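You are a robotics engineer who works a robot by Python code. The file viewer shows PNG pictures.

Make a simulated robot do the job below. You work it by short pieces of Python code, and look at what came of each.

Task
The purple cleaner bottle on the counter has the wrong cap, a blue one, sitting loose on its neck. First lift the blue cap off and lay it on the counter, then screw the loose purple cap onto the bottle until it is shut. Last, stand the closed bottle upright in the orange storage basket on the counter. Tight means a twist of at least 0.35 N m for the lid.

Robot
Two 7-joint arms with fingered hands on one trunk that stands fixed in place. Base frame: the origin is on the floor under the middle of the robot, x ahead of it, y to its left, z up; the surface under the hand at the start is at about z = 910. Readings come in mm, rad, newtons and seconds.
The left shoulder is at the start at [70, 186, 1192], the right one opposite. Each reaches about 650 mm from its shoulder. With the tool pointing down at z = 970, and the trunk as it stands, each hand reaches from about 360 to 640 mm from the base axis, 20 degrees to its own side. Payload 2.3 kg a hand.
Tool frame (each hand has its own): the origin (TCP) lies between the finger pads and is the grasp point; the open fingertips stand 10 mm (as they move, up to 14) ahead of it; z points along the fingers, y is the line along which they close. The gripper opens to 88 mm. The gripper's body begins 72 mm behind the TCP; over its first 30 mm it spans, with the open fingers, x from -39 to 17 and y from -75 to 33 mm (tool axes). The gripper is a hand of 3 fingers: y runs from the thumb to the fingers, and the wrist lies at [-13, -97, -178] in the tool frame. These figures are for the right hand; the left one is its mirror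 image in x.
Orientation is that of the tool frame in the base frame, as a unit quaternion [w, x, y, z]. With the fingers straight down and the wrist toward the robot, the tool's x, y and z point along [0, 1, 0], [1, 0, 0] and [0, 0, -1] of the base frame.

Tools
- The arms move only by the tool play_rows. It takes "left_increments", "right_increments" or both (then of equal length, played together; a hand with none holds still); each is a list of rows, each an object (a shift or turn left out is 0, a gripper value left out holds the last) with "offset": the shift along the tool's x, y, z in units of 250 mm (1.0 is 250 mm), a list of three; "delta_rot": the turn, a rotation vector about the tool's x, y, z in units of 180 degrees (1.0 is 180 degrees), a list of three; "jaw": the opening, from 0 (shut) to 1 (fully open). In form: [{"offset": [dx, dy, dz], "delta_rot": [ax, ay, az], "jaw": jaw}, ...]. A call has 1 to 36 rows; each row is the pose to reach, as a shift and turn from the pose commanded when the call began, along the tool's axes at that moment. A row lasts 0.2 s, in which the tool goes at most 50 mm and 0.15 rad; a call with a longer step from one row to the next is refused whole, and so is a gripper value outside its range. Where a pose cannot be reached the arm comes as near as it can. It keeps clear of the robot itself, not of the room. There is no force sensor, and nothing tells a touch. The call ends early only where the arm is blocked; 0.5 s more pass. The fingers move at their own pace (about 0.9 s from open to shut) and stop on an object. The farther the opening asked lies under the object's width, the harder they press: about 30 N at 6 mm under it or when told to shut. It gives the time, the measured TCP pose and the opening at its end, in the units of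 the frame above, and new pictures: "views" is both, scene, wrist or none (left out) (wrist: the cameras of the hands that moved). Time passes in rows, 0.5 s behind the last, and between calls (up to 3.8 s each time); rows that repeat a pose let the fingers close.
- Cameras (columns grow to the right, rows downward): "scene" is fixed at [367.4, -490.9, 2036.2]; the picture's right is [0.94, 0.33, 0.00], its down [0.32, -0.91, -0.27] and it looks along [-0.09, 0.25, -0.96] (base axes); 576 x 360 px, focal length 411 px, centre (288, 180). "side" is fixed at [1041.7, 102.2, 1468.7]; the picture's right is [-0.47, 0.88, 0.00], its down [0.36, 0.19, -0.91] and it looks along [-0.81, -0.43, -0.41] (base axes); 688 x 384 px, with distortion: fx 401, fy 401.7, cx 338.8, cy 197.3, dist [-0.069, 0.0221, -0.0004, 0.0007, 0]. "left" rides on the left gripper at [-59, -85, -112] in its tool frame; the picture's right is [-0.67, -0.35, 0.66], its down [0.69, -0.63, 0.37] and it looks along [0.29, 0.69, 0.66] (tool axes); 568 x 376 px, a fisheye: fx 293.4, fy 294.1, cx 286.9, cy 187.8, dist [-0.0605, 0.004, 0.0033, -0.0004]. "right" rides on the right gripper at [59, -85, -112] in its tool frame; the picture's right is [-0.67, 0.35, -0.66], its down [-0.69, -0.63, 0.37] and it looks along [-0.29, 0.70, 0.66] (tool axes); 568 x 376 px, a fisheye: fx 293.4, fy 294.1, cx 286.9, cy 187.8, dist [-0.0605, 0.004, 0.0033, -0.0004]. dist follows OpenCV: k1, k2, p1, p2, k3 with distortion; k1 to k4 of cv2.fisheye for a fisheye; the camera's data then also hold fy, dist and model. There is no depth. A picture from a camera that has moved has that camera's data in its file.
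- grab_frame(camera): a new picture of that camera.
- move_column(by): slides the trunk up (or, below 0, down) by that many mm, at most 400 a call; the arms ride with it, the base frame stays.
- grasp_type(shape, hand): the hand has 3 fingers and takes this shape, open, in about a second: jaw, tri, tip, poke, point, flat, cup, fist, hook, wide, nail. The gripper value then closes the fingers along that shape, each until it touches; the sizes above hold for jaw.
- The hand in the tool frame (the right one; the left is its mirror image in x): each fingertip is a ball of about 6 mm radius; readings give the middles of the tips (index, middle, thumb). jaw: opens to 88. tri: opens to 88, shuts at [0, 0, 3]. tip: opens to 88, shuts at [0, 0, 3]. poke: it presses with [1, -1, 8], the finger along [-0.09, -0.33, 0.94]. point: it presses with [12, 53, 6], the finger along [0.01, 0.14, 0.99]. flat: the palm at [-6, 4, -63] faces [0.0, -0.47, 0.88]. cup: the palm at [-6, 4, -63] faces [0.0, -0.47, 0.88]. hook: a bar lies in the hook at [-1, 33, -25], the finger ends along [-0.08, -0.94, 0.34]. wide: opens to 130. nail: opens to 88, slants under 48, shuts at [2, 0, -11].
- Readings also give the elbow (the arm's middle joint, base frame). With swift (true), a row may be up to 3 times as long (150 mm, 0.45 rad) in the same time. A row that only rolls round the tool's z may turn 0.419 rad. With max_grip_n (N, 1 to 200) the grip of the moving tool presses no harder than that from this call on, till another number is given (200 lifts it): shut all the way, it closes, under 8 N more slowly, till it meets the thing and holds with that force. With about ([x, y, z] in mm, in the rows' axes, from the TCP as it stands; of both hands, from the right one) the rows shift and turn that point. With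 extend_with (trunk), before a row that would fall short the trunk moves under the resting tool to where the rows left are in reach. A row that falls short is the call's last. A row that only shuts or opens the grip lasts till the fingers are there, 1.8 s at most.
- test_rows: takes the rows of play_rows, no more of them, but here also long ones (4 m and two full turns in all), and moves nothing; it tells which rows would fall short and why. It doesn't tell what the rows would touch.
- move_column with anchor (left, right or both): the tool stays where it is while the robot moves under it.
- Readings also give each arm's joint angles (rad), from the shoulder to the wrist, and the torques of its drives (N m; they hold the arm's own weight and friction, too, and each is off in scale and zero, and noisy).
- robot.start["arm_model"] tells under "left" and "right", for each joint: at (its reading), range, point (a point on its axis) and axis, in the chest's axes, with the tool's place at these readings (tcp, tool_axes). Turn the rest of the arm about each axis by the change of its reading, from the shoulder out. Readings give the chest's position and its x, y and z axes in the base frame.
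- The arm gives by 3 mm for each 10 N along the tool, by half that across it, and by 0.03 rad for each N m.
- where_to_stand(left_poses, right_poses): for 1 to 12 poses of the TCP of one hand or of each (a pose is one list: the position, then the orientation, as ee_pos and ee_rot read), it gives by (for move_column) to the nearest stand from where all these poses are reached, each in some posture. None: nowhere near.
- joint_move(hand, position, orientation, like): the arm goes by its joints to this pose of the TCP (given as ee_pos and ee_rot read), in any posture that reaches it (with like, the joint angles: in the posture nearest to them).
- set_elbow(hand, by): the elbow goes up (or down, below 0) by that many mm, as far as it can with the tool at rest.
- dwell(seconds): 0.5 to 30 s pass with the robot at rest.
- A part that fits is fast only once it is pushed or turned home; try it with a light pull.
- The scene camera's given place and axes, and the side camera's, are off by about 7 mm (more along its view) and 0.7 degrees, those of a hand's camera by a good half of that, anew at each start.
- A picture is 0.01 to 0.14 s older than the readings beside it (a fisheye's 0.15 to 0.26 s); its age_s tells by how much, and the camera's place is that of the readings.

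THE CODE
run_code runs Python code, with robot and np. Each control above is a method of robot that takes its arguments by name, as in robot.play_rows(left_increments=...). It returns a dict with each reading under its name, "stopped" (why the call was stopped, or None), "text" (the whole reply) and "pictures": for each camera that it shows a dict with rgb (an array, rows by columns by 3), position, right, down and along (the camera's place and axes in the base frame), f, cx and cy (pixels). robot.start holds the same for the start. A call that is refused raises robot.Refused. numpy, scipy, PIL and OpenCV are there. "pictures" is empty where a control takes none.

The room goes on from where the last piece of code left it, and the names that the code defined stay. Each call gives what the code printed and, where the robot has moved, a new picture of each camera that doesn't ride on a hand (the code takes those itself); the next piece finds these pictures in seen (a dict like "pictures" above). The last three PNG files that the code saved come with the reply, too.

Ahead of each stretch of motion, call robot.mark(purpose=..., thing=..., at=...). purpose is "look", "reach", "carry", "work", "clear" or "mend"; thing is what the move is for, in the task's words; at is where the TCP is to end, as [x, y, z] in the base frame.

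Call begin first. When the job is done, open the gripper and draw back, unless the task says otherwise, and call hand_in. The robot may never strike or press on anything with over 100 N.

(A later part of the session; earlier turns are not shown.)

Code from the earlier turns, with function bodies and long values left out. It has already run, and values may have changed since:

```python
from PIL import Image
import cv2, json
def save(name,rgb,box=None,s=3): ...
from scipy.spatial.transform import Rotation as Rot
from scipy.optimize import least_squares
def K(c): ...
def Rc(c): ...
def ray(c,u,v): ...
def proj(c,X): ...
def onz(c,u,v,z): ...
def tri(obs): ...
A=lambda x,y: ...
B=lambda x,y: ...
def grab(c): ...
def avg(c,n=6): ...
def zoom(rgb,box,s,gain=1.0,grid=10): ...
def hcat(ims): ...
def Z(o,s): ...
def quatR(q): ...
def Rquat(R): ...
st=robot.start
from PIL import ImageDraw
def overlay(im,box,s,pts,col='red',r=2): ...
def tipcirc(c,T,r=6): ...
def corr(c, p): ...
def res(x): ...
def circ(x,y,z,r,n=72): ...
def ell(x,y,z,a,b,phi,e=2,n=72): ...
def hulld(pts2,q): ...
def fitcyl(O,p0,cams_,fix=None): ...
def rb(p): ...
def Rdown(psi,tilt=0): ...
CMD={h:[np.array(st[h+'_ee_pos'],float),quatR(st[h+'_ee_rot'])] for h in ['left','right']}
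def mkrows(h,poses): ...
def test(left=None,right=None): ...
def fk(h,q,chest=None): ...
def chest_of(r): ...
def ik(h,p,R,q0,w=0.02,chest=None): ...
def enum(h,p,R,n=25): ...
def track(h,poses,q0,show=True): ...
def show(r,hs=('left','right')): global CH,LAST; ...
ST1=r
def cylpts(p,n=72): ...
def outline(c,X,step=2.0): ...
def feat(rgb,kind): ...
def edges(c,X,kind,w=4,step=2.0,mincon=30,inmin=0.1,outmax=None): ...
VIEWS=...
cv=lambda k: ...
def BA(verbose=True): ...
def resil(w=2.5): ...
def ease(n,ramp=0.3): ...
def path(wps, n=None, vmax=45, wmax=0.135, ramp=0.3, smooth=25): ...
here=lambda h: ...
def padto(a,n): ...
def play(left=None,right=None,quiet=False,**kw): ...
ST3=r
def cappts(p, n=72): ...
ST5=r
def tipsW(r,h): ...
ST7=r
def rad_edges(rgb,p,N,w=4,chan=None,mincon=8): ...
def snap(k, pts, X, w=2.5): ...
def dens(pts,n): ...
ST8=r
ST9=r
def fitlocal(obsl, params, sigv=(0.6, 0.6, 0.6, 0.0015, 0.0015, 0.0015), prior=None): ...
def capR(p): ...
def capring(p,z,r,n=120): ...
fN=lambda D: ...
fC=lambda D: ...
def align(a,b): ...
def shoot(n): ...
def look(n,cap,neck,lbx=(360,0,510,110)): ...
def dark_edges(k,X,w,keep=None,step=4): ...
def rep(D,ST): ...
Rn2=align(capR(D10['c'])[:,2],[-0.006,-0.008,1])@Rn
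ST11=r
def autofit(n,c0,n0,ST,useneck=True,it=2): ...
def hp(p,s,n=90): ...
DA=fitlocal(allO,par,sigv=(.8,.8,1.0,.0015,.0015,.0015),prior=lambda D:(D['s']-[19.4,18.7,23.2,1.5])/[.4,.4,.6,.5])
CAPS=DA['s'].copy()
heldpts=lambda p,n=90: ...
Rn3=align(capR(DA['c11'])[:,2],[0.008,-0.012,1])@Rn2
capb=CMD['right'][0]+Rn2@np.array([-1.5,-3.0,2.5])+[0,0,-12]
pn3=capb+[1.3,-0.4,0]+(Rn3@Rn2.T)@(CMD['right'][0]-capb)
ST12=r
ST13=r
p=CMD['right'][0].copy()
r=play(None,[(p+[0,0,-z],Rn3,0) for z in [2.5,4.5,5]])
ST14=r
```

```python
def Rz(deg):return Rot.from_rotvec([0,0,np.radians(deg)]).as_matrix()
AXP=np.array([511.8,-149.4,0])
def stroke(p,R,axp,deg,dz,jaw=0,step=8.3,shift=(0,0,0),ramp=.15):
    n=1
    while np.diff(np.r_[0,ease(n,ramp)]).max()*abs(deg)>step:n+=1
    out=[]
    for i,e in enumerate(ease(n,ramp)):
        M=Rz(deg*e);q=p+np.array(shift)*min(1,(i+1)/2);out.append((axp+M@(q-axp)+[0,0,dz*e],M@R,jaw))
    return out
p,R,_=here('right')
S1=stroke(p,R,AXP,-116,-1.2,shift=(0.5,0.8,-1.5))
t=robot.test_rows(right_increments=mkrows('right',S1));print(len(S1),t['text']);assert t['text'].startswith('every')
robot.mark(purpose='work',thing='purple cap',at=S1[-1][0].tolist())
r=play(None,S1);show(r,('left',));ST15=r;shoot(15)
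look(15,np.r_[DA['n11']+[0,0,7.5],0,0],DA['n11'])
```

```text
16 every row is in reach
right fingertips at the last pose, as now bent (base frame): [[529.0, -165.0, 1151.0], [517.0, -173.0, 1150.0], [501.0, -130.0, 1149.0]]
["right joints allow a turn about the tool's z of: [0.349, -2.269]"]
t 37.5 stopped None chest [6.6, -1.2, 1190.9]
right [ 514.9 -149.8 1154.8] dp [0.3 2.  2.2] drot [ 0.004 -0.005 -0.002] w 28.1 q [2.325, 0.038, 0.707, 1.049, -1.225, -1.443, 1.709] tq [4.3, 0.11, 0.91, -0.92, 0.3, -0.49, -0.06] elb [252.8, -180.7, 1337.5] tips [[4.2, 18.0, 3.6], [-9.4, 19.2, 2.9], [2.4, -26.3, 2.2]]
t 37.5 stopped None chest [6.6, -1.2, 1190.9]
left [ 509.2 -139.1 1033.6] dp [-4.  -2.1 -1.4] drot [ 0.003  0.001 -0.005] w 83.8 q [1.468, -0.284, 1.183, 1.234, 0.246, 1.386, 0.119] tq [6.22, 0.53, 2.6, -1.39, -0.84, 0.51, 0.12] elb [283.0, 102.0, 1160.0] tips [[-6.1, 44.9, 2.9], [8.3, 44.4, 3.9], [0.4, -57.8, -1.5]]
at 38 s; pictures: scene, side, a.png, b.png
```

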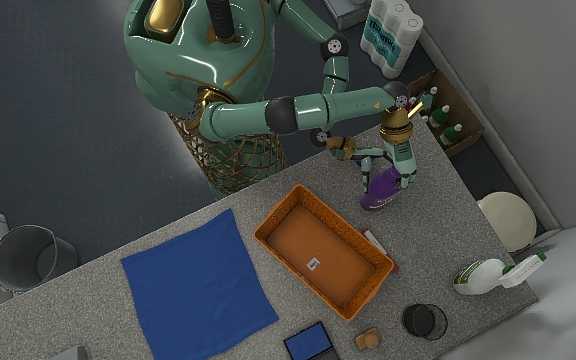

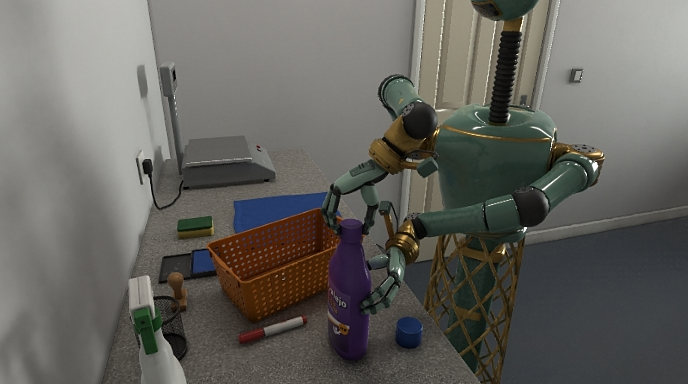

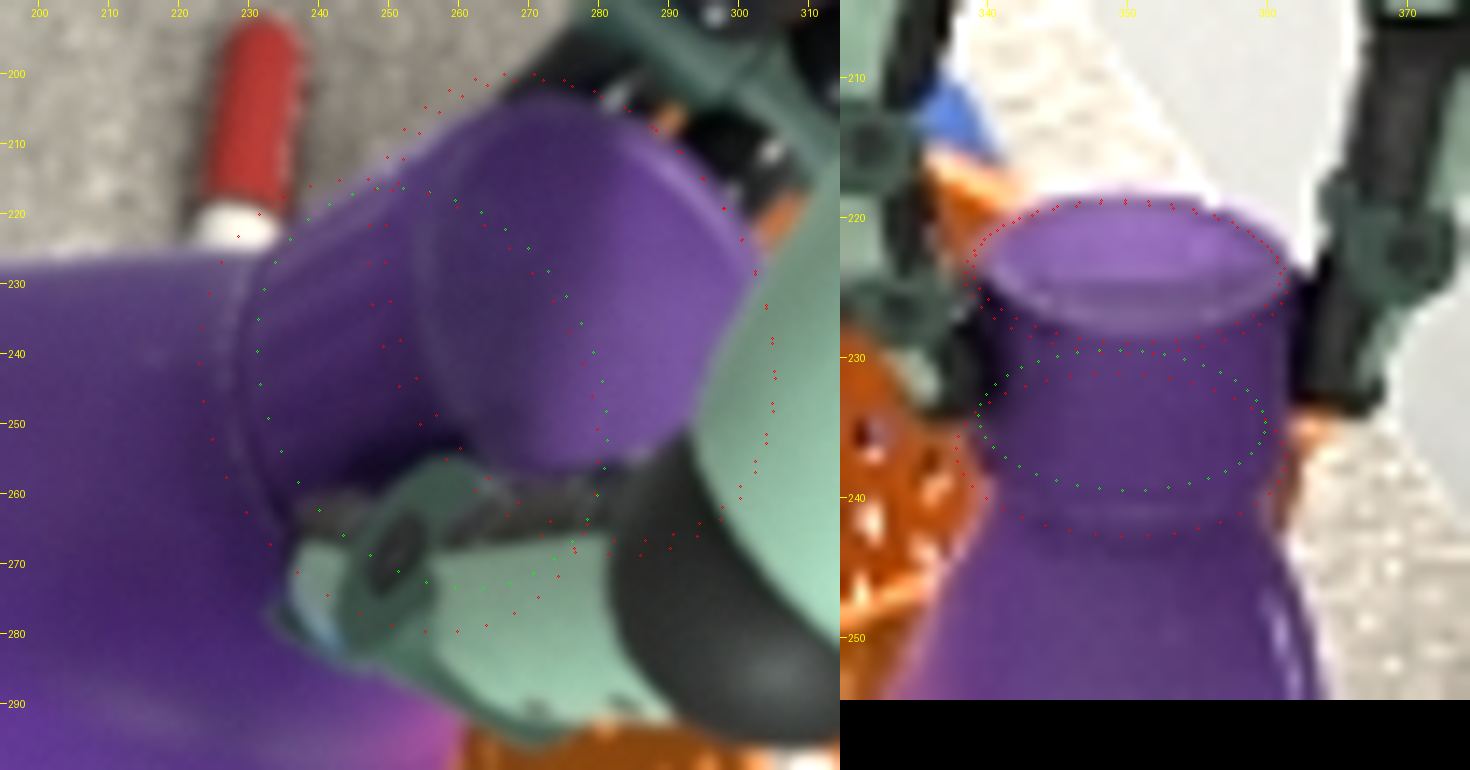

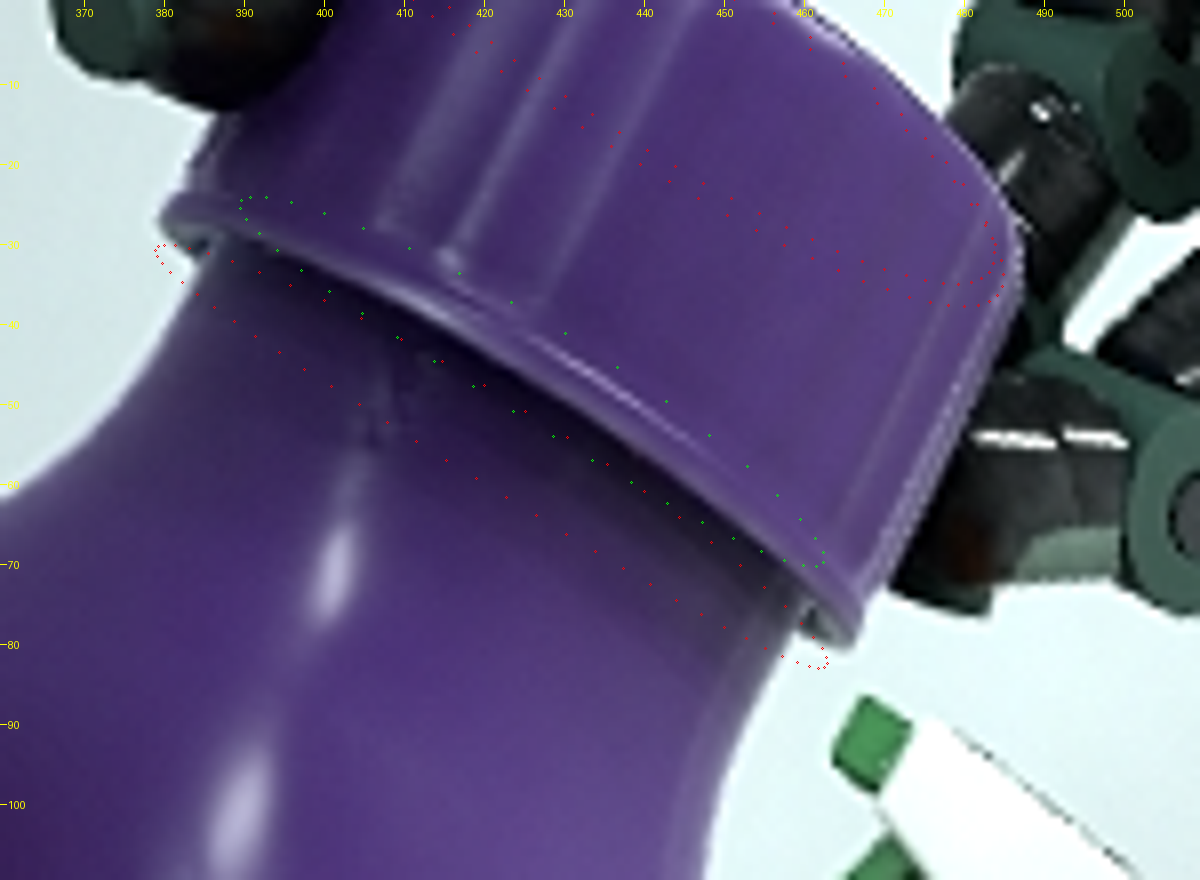

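```python
def contour(k,thr=100):
    g=np.asarray(VIEWS[k][1]['rgb'],float)[...,1]
    big=cv2.resize(g,None,fx=4,fy=4,interpolation=cv2.INTER_CUBIC)
    bg=np.median(g[40:60,345:360]);thr=(bg+35)/2
    cs,_=cv2.findContours((big<thr).astype(np.uint8),cv2.RETR_LIST,cv2.CHAIN_APPROX_NONE)
    return (np.concatenate([c[:,0] for c in cs])+.5)/4-.5
def unproj(k,P2):
    # onto the vertical plane x=const through the neck, in the frame of the reference left view
    c=cv('l11');out=[]
    for u,v in P2:
        o,d=ray(c,u,v);out.append((o+d*(511.9-o[0])/d[0])[1:])
    return np.array(out)-DA['n11'][1:]
from scipy.spatial import cKDTree
def sil(k):
    P2=contour(k);P2=P2[(P2[:,0]>290)&(P2[:,0]<475)&(P2[:,1]>5)&(P2[:,1]<150)][::2];return unproj(k,P2)
REF=sil('l11')
body=lambda Q:Q[(Q[:,1]<-11)&(Q[:,1]>-42)&(abs(Q[:,0])<20-.75*Q[:,1]-5)&(abs(Q[:,0])>15)]
def caph(k):
    Q=sil(k);Bq=body(Q);T=cKDTree(REF)
    f=lambda x,Q:(Q+x[:2])*(1+x[2]/100)
    x=least_squares(lambda x:np.r_[T.query(f(x,Bq))[0],x[2]*.3],[0.1,0.1,0],loss='soft_l1',f_scale=.2,diff_step=None).x
    Q=f(x,Q);o=[]
    for sgn in(1,-1):
        m=Q[(sgn*Q[:,0]>18.0)&(sgn*Q[:,0]<21)&(Q[:,1]>-9.5)&(Q[:,1]<3)]
        e=m[sgn*m[:,0]>(sgn*m[:,0]).max()-.25];o.append(e.mean(0))
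    print(k,'bottle shift',x,'cap corners',np.round(o,2).tolist(),'mean height',np.round(np.mean(o,0),2));return Q
import matplotlib;matplotlib.use('Agg');import matplotlib.pyplot as plt
def plotsil(ks):
    plt.figure(figsize=(11,8));plt.plot(*REF.T,'k.',ms=1)
    for k in ks:plt.plot(*caph(k).T,'.',ms=1.5,label=k)
    plt.axis('equal');plt.xlim(35,-35);plt.ylim(-30,22);plt.grid();plt.legend();plt.savefig('a.png',bbox_inches='tight');plt.close()
plotsil(['l13','l14','l15'])
```

```text
Traceback (most recent call last):
  File "code46", line 28, in <module>
    import matplotlib;matplotlib.use('Agg');import matplotlib.pyplot as plt
    ^^^^^^^^^^^^^^^^^
ModuleNotFoundError: No module named 'matplotlib'
at 38 s; pictures: none, as the robot has not moved
```

```python
def plotsil(ks,name='a.png'):
    s=16;im=Image.new('RGB',(70*s,52*s),'white');d=ImageDraw.Draw(im)
    for z in range(-30,23,5):d.line([0,(22-z)*s,70*s,(22-z)*s],fill=(220,220,220));d.text((2,(22-z)*s),str(z),fill='black')
    for Q,col in zip([REF]+[caph(k) for k in ks],['black','red','green','blue','orange','magenta','cyan']):
        for y,z in Q:d.ellipse([(35-y)*s-1,(22-z)*s-1,(35-y)*s+1,(22-z)*s+1],fill=col)
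    im.save(name)
plotsil(['l13','l14','l15'])
```

```text
l13 bottle shift [ 0.405 -0.255 -0.117] cap corners [[20.12, 1.84], [-19.07, 0.84]] mean height [0.53 1.34]
l14 bottle shift [ 0.496 -0.121 -0.358] cap corners [[19.22, 0.23], [-19.65, 0.17]] mean height [-0.21  0.2 ]
l15 bottle shift [-0.028 -0.222 -0.29 ] cap corners [[20.69, 2.6], [-20.71, 0.25]] mean height [-0.01  1.42]
at 38 s; pictures: a.png
```

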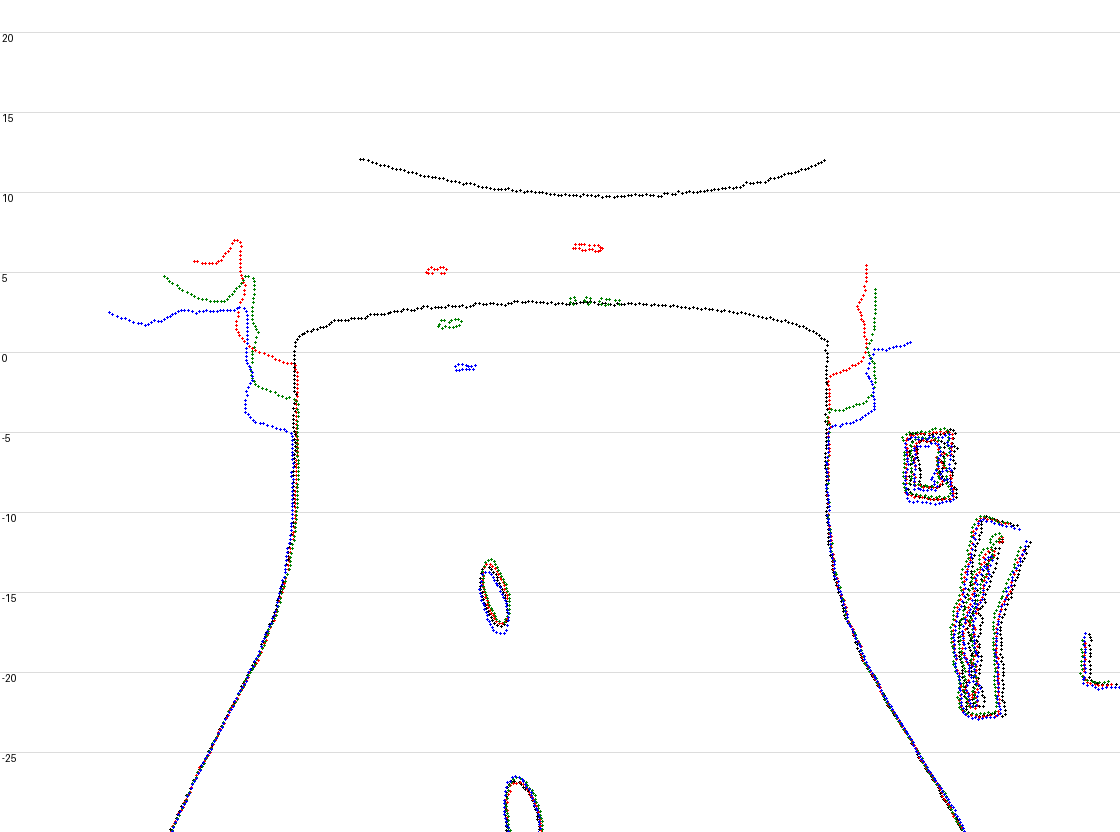

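```python
def caph(k):
    Q=sil(k);Bq=body(Q);T=cKDTree(REF)
    f=lambda x,Q:(Q+x[:2])*(1+x[2]/100)
    x=least_squares(lambda x:np.r_[T.query(f(x,Bq))[0],x[2]*.3],[0.1,0.1,0],loss='soft_l1',f_scale=.2).x
    Q=f(x,Q);o=[]
    for sgn in(1,-1):
        m=Q[(sgn*Q[:,0]>17.8)&(sgn*Q[:,0]<18.7)&(Q[:,1]>-13)&(Q[:,1]<2)];o.append(m[:,1].mean() if len(m) else np.nan)
    print(k,'bottle shift',x,'cap bottom',np.round(o,2),'mean',np.round(np.mean(o),2));return Q
CT=np.array([-1.3,-3.7,0])
def at(psi,z,jaw):
    R=Rdown(psi);p=AXP-R@CT;p[2]=z;return (p,R,jaw)
def regrip(psi0,psi1,z,untilt=False):
    p,R,_=here('right');rows=[(p+[0,0,1.5],R,.68)]
    if untilt:psi0+=6;rows.append(at(psi0,z,.68))
    n=int(np.ceil((psi1-psi0)/19))
    rows+=[at(psi0+(psi1-psi0)*e,z,.68) for e in ease(n,.15)]
    return rows+[at(psi1,z,0.0)]
def turn(psi0,psi1,z,dz,press=1.0,step=15):
    n=int(np.ceil(abs(psi1-psi0)/step))+1
    return [at(psi0+(psi1-psi0)*e,z-press*min(1,(i+1)/2)+dz*e,0.0) for i,e in enumerate(ease(n,.2))]
rows=regrip(-58,62,1154.5,True)+turn(62,-62,1154.5,-1.3)
t=robot.test_rows(right_increments=mkrows('right',rows));print(len(rows),t['text']);assert t['text'].startswith('every')
robot.mark(purpose='work',thing='purple cap',at=rows[-1][0].tolist())
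r=play(None,rows,max_grip_n=22);show(r,('left',));ST16=r;shoot(16)
look(16,np.r_[DA['n11']+[0,0,6.3],0,0],DA['n11']);plotsil(['l14','l15','l16'],'c.png')
```

```text
19 every row is in reach
right fingertips at the last pose, as now bent (base frame): [[528.0, -166.0, 1148.0], [516.0, -173.0, 1149.0], [504.0, -128.0, 1150.0]]
["right joints allow a turn about the tool's z of: [0.175, -2.094]"]
t 43.1 stopped None chest [5.0, -1.4, 1192.6]
right [ 514.  -151.6 1152.5] dp [-0.7  0.5  0.3] drot [ 0.001 -0.002  0.   ] w 24.9 q [2.239, -0.031, 0.682, 0.827, -1.15, -1.546, 1.611] tq [5.0, 0.29, 0.8, -1.68, 0.19, -0.79, -0.09] elb [260.0, -163.5, 1320.8] tips [[6.7, 15.0, 2.7], [-9.1, 18.9, 4.3], [2.6, -24.1, 1.8]]
t 43.1 stopped None chest [5.0, -1.4, 1192.6]
left [ 507.5 -139.2 1034.1] dp [-5.7 -2.2 -0.9] drot [ 0.002 -0.001 -0.005] w 82.9 q [1.464, -0.284, 1.178, 1.237, 0.243, 1.386, 0.124] tq [5.58, 2.05, 2.21, -2.57, -0.42, 0.55, 0.08] elb [280.1, 100.0, 1158.6] tips [[-6.1, 43.5, 3.1], [8.3, 44.4, 3.9], [1.2, -57.9, -2.0]]
l14 bottle shift [ 0.496 -0.121 -0.358] cap bottom [-2.36 -3.43] mean -2.9
l15 bottle shift [-0.028 -0.222 -0.29 ] cap bottom [-4.59 -4.41] mean -4.5
l16 bottle shift [ 0.664 -0.255 -0.36 ] cap bottom [-5.65 -5.78] mean -5.71
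at 43 s; pictures: scene, side, a.png, b.png, c.png
```

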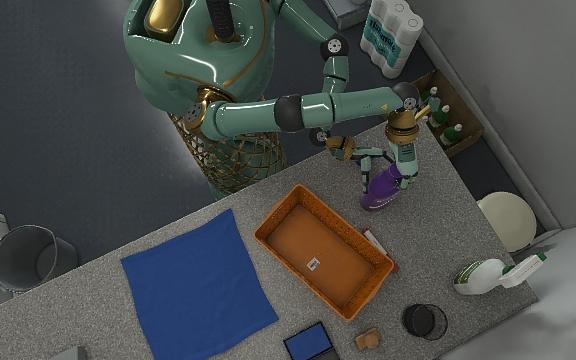

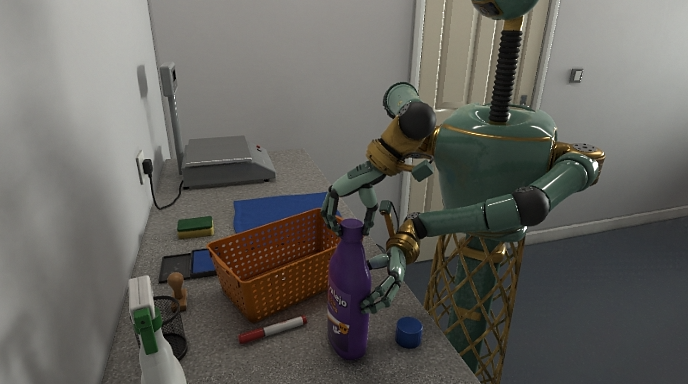

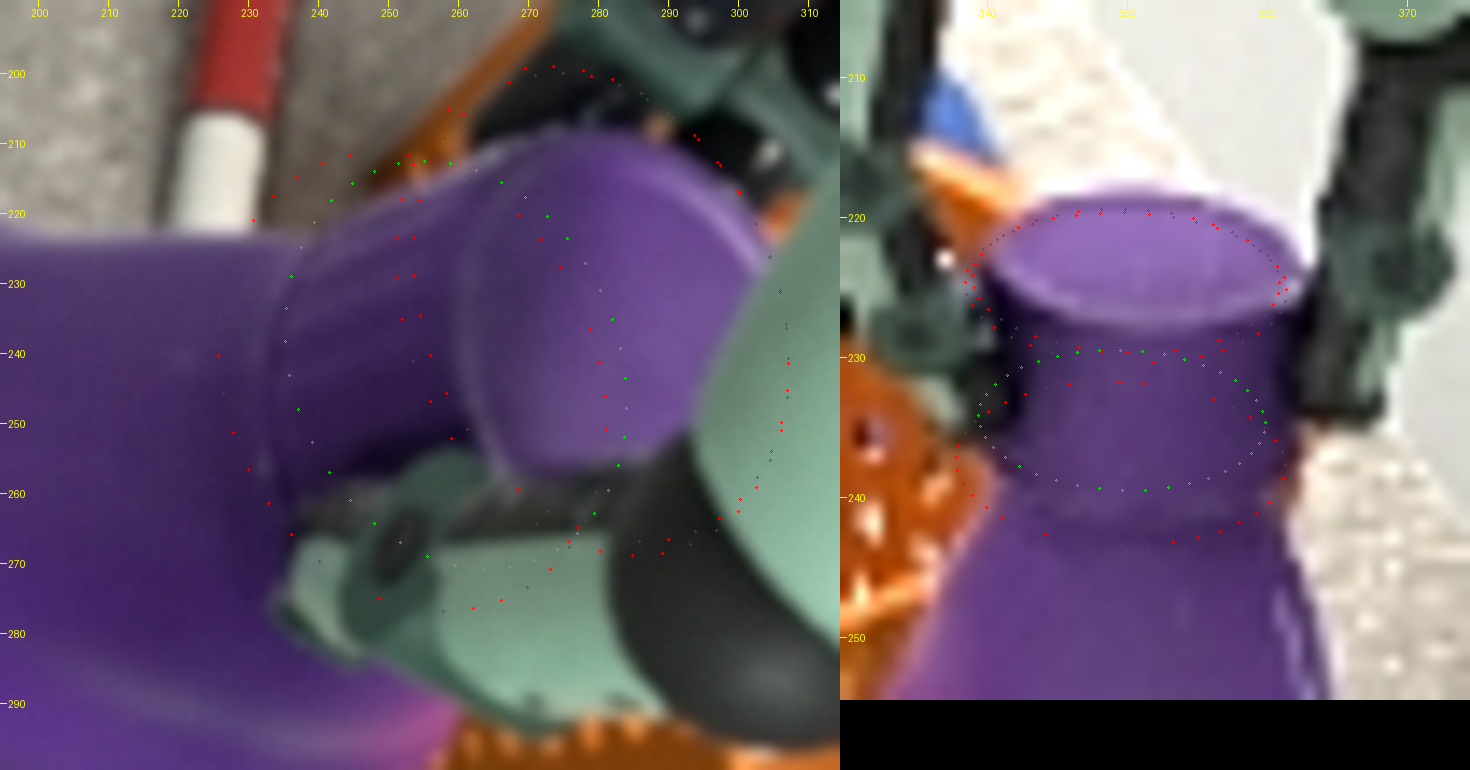

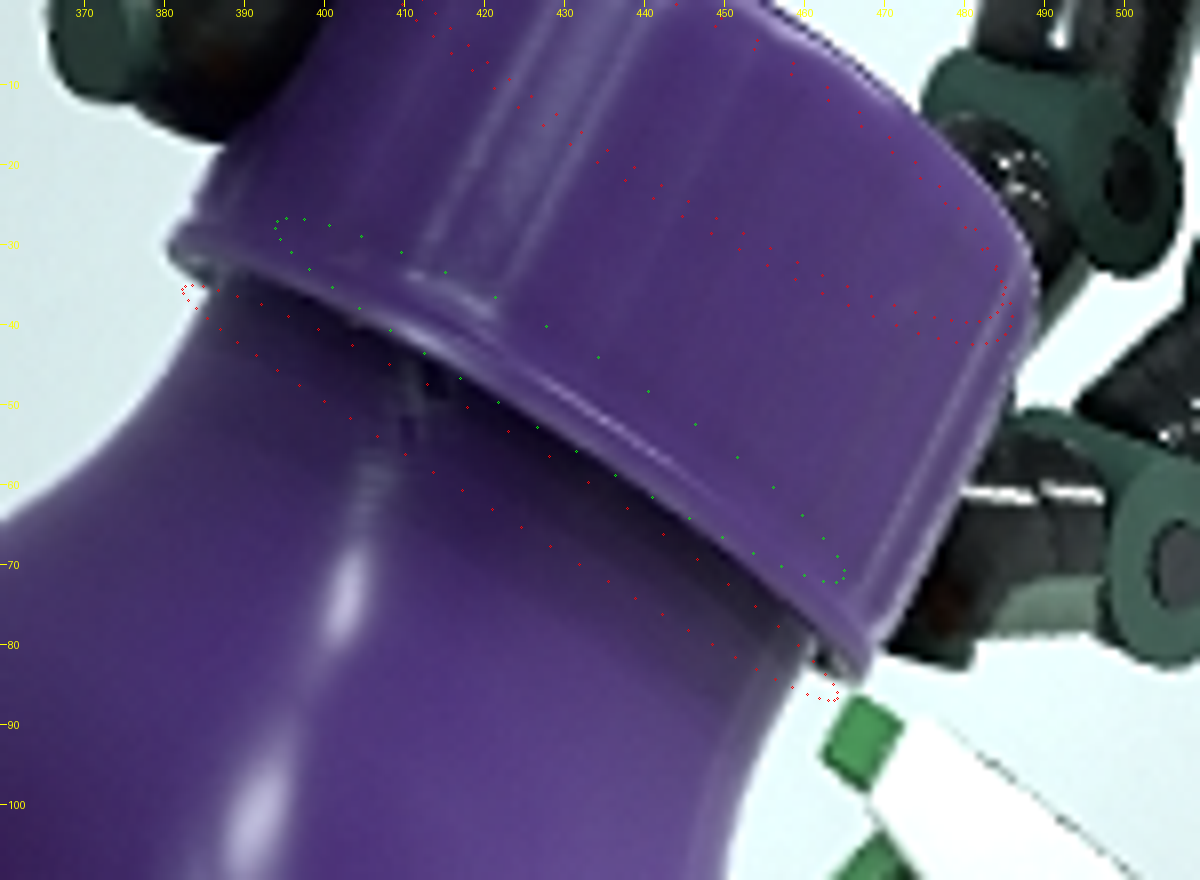

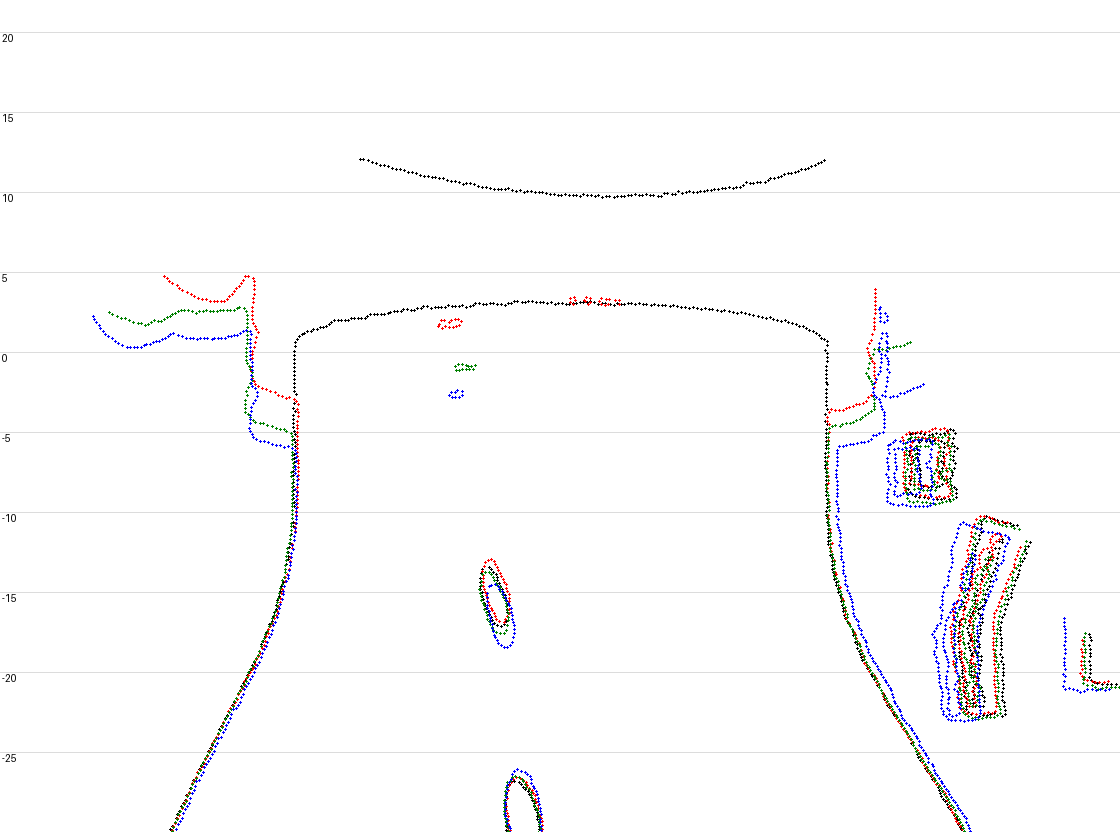

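```python
def gfeat(h,r):
    q=r[h+'_joint angles'];p,R,pts,ax=fk(h,q,chest_of(r));g=np.array([0,0,9.81]);cols=[]
    def col(X,upto):return np.array([ax[i]@np.cross((X-pts[i])/1000,g) if i<upto else 0 for i in range(7)])
    cols+=[col(pts[3],3),col(pts[5],5),col(p+R@[-12,-50,-110],7)]
    for e in np.eye(3):cols.append(col(p+R@([-12,-50,-110]+100*e),7)-col(p+R@[-12,-50,-110],7))
    return np.array(cols).T
SG=np.array([.35,.4,.25,.4,.07,.08,.03])
free=[st,ST1,ST3,ST5,ST7,ST8,ST11,ST12]
Aa=np.concatenate([np.c_[gfeat('right',r),np.eye(7)]/SG[:,None] for r in free]);bb=np.concatenate([np.array(r['right_joint torques'])/SG for r in free])
reg=np.diag(np.r_[0,0,0,5,5,5,1/np.array([.3,.3,.2,.2,.05,.05,.03])])
GW=np.linalg.lstsq(np.r_[Aa,reg],np.r_[bb,np.zeros(13)],rcond=None)[0];print(GW);print(((Aa@GW-bb).reshape(-1,7)*SG).round(2))
def wrench(h,r,pt):
    p,R,pts,ax=fk(h,r[h+'_joint angles'],chest_of(r));pt=np.array(pt)+(p-np.array(r[h+'_ee_pos']))
    if h=='right':t=np.array(r[h+'_joint torques'])-np.c_[gfeat(h,r),np.eye(7)]@GW
    else:t=np.array(r[h+'_joint torques'])-np.array(ST7[h+'_joint torques'])
    J=np.array([np.r_[np.cross(ax[i],(pt-pts[i])/1000),ax[i]] for i in range(7)])
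    pr=np.diag(1/np.array([20,20,20,.15,.15,2] if h=='right' else [20,20,20,.6,.6,2]))
    A_=np.r_[J/SG[:,None],pr];w=np.linalg.lstsq(A_,np.r_[t/SG,np.zeros(6)],rcond=None)[0]
    return w,np.sqrt(np.diag(np.linalg.inv(A_.T@A_)))
for nm,r_ in [('9',ST9),('12',ST12),('13',ST13),('14',ST14),('15',ST15),('16',ST16)]:
    w,s_=wrench('right',r_,[511,-149,1152]);print(nm,'right hand exerts',w.round(2),s_.round(2))
print('left',wrench('left',ST16,[511,-149,1035]))
```

```text
[ 0.466  0.433  1.017  0.065 -0.141  0.097 -0.403 -0.15   0.362  0.064 -0.031 -0.004 -0.008]
[[-0.18 -0.55  0.48 -0.02  0.04 -0.03  0.01]
 [ 0.08  0.11 -0.17  0.25 -0.04  0.05  0.01]
 [ 0.26  0.65 -0.06 -0.27  0.03 -0.02 -0.01]
 [-0.34 -0.64  0.34 -0.05  0.01 -0.03  0.  ]
 [-0.04 -0.21 -0.17 -0.1  -0.   -0.02  0.  ]
 [ 0.55  0.74 -0.22  0.45  0.05 -0.01 -0.01]
 [-0.06 -0.08 -0.44 -0.41 -0.02  0.07 -0.02]
 [ 0.28  0.23 -0.32 -0.12 -0.01  0.01  0.01]]
9 right hand exerts [  1.28  -0.53 -18.32   0.19   0.02   0.11] [0.81 0.64 0.75 0.12 0.15 0.08]
12 right hand exerts [ 0.04  0.45 -0.26 -0.03 -0.    0.01] [0.83 0.65 0.76 0.12 0.15 0.09]
13 right hand exerts [ 0.33  0.84 -0.61 -0.07  0.03  0.08] [0.87 0.67 0.75 0.12 0.15 0.09]
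14 right hand exerts [ 0.19  0.14 -0.87 -0.1   0.02  0.03] [0.89 0.68 0.74 0.12 0.15 0.09]
15 right hand exerts [-3.14 -0.23 -4.3  -0.06 -0.04 -0.04] [0.87 0.68 0.76 0.12 0.15 0.09]
16 right hand exerts [-4.33 -0.43 -2.49 -0.03  0.   -0.06] [0.87 0.68 0.77 0.12 0.15 0.08]
left (array([ 6.623,  0.393, -2.186, -0.175, -0.178,  0.036]), array([2.225, 3.014, 1.396, 0.108, 0.224, 0.495]))
at 43 s; pictures: none, as the robot has not moved
```

```python
CT=np.array([-2.8,-3.5,0]);AXP=np.array([510.8,-149.2,0])
rows=regrip(-62,62,1153.5)+turn(62,-62,1153.5,-1.2)
t=robot.test_rows(right_increments=mkrows('right',rows));print(len(rows),t['text']);assert t['text'].startswith('every')
robot.mark(purpose='work',thing='purple cap',at=rows[-1][0].tolist())
r=play(None,rows);show(r,('left',));ST17=r;shoot(17)
print('right exerts',wrench('right',r,[510,-149,1151])[0].round(2),'left',wrench('left',r,[510,-149,1035])[0].round(2))
look(17,np.r_[DA['n11']+[-1.2,0,5.2],0,0],DA['n11']);plotsil(['l15','l16','l17'],'c.png')
```

```text
19 every row is in reach
right fingertips at the last pose, as now bent (base frame): [[527.0, -161.0, 1148.0], [516.0, -172.0, 1147.0], [505.0, -128.0, 1149.0]]
Traceback (most recent call last):
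  File "code50", line 6, in <module>
    r=play(None,rows);show(r,('left',));ST17=r;shoot(17)
  File "code16", line 34, in play
    r=robot.play_rows(**kw)
Refused: row 2 steps farther than a row can; nothing moved
at 43 s; pictures: scene, side
```

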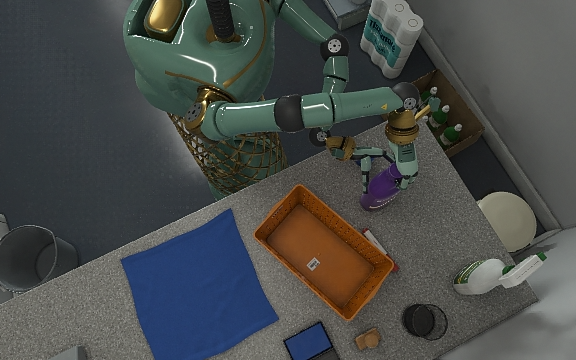

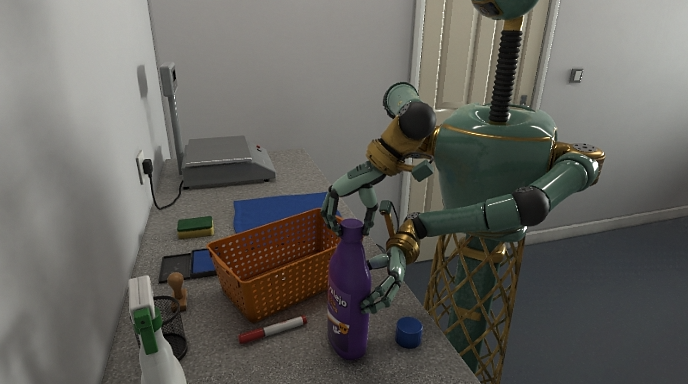

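```python
def regrip(psi0,psi1,z):
    n=int(np.ceil((psi1-psi0)/18))
    return [at(psi0,z,.68)]+[at(psi0+(psi1-psi0)*e,z,.68) for e in ease(n,.15)]+[at(psi1,z,0.0)]
rows=regrip(-62,62,1153.5)+turn(62,-62,1153.5,-1.2)
robot.mark(purpose='work',thing='purple cap',at=rows[-1][0].tolist())
r=play(None,rows);show(r,('left',));ST17=r;shoot(17)
print('right exerts',wrench('right',r,[510,-149,1151])[0].round(2),'left',wrench('left',r,[510,-149,1035])[0].round(2))
look(17,np.r_[DA['n11']+[-1.2,0,5.2],0,0],DA['n11']);plotsil(['l15','l16','l17'],'c.png')
```

```text
["right joints allow a turn about the tool's z of: [0.175, -2.094]"]
t 48.7 stopped None chest [3.9, 0.2, 1193.5]
right [ 514.2 -148.6 1153.8] dp [-0.7  2.4  2.5] drot [ 0.002 -0.01   0.   ] w 0.0 q [2.222, -0.047, 0.682, 0.785, -1.147, -1.553, 1.599] tq [4.01, 2.7, -1.11, 0.01, 0.07, -1.27, -0.17] elb [262.1, -160.3, 1314.4] tips [[3.6, -5.7, 0.3], [-6.6, 0.9, 0.8], [-2.9, -4.5, -0.3]]
t 48.7 stopped None chest [3.9, 0.2, 1193.5]
left [ 506.2 -140.1 1036.6] dp [-7.  -3.1  1.6] drot [ 0.006 -0.013 -0.014] w 82.4 q [1.464, -0.293, 1.173, 1.223, 0.236, 1.379, 0.119] tq [4.61, 4.83, 2.0, -3.48, 0.75, 1.23, 0.23] elb [280.5, 100.5, 1163.1] tips [[-7.7, 40.3, 3.7], [7.6, 41.5, 4.5], [6.8, -59.0, -3.7]]
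right exerts [-5.04 -5.8  -6.56  0.21 -0.02  0.03] left [ 7.77  5.22 -3.03 -0.28  0.56  0.06]
l15 bottle shift [-0.028 -0.222 -0.29 ] cap bottom [-4.59 -4.41] mean -4.5
l16 bottle shift [ 0.664 -0.255 -0.36 ] cap bottom [-5.65 -5.78] mean -5.71
l17 bottle shift [  3.15    5.235 -10.917] cap bottom [nan nan] mean nan
at 49 s; pictures: scene, side, a.png, b.png, c.png
```

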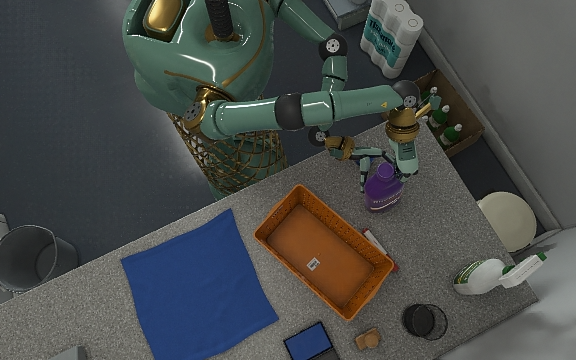

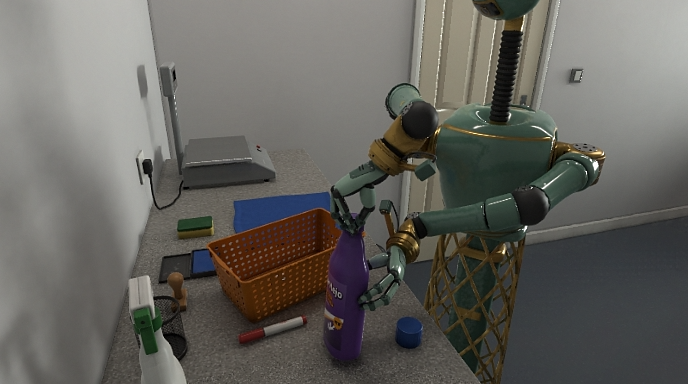

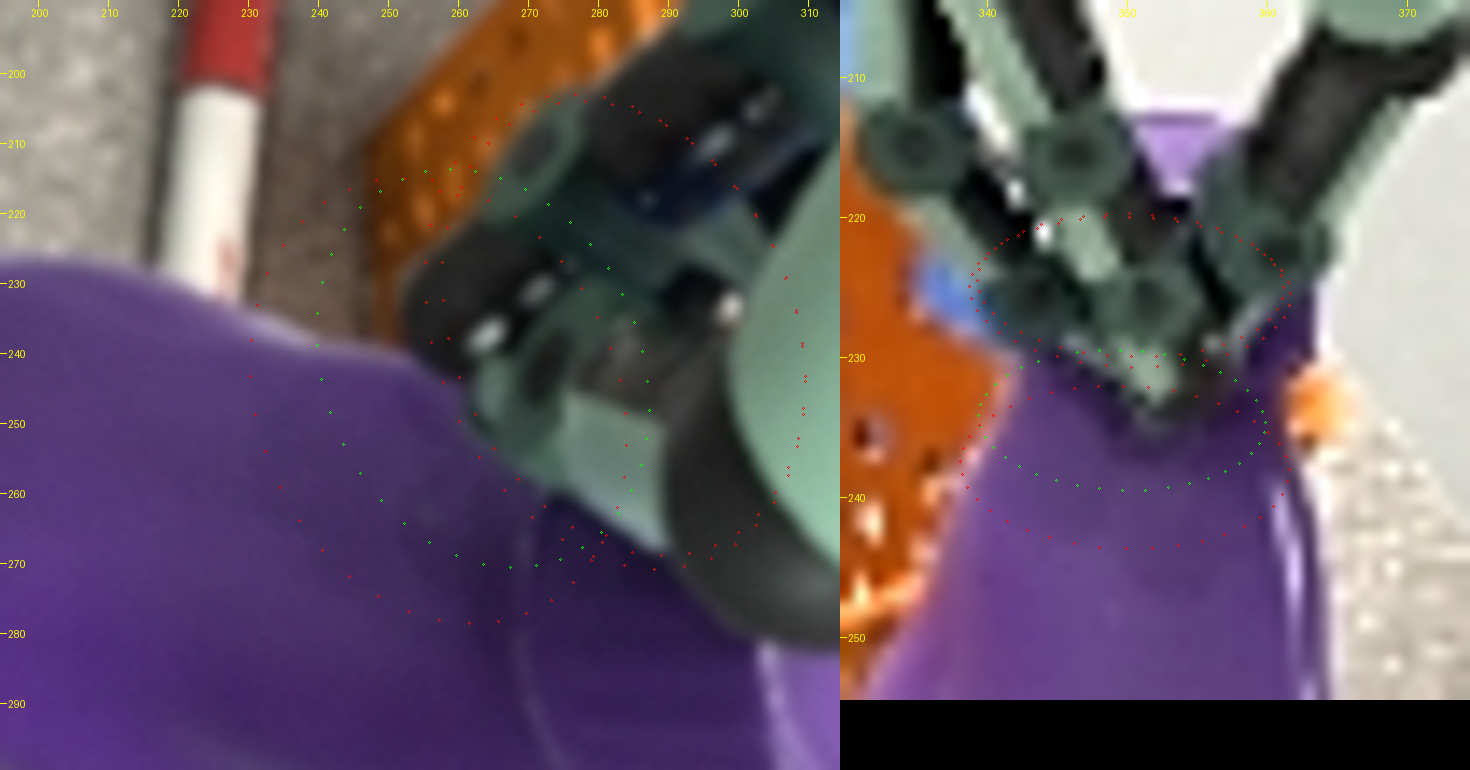

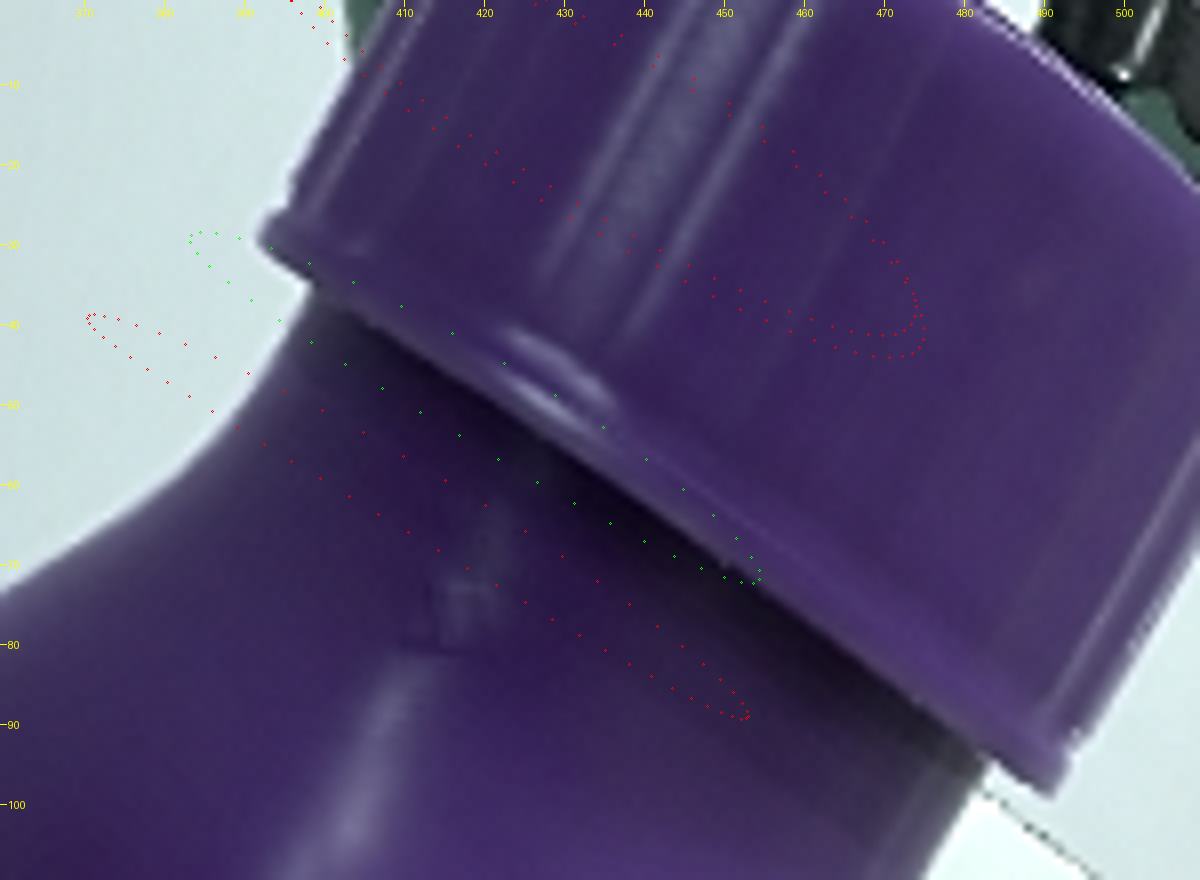

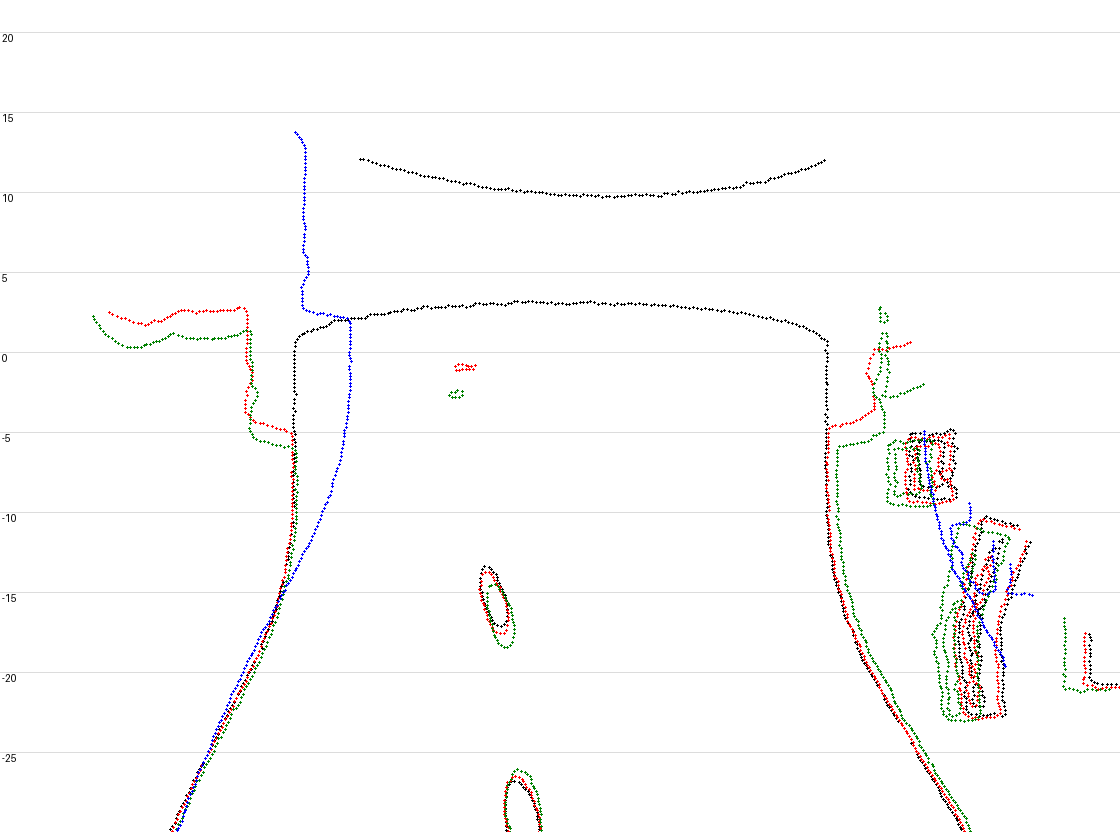

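```python
SC17=avg('scene',4);VIEWS['s17']=('scene',SC17)
bx=(305,170,420,375)
hcat([zoom(VIEWS['d16'][1]['rgb'],bx,5,2),zoom(VIEWS['d17'][1]['rgb'],bx,5,2)]).save('a.png')
hcat([Image.fromarray(np.clip(VIEWS[k][1]['rgb']*1.7,0,255).astype(np.uint8)) for k in ['l16','l17']]).resize((1704,564)).save('b.png')
hcat([zoom(SC17['rgb'],(340,120,430,225),7,1.7),zoom(VIEWS['r17'][1]['rgb'],(60,150,360,376),3,2,0)]).save('c.png')
```

```text
at 49 s; pictures: a.png, b.png, c.png
```

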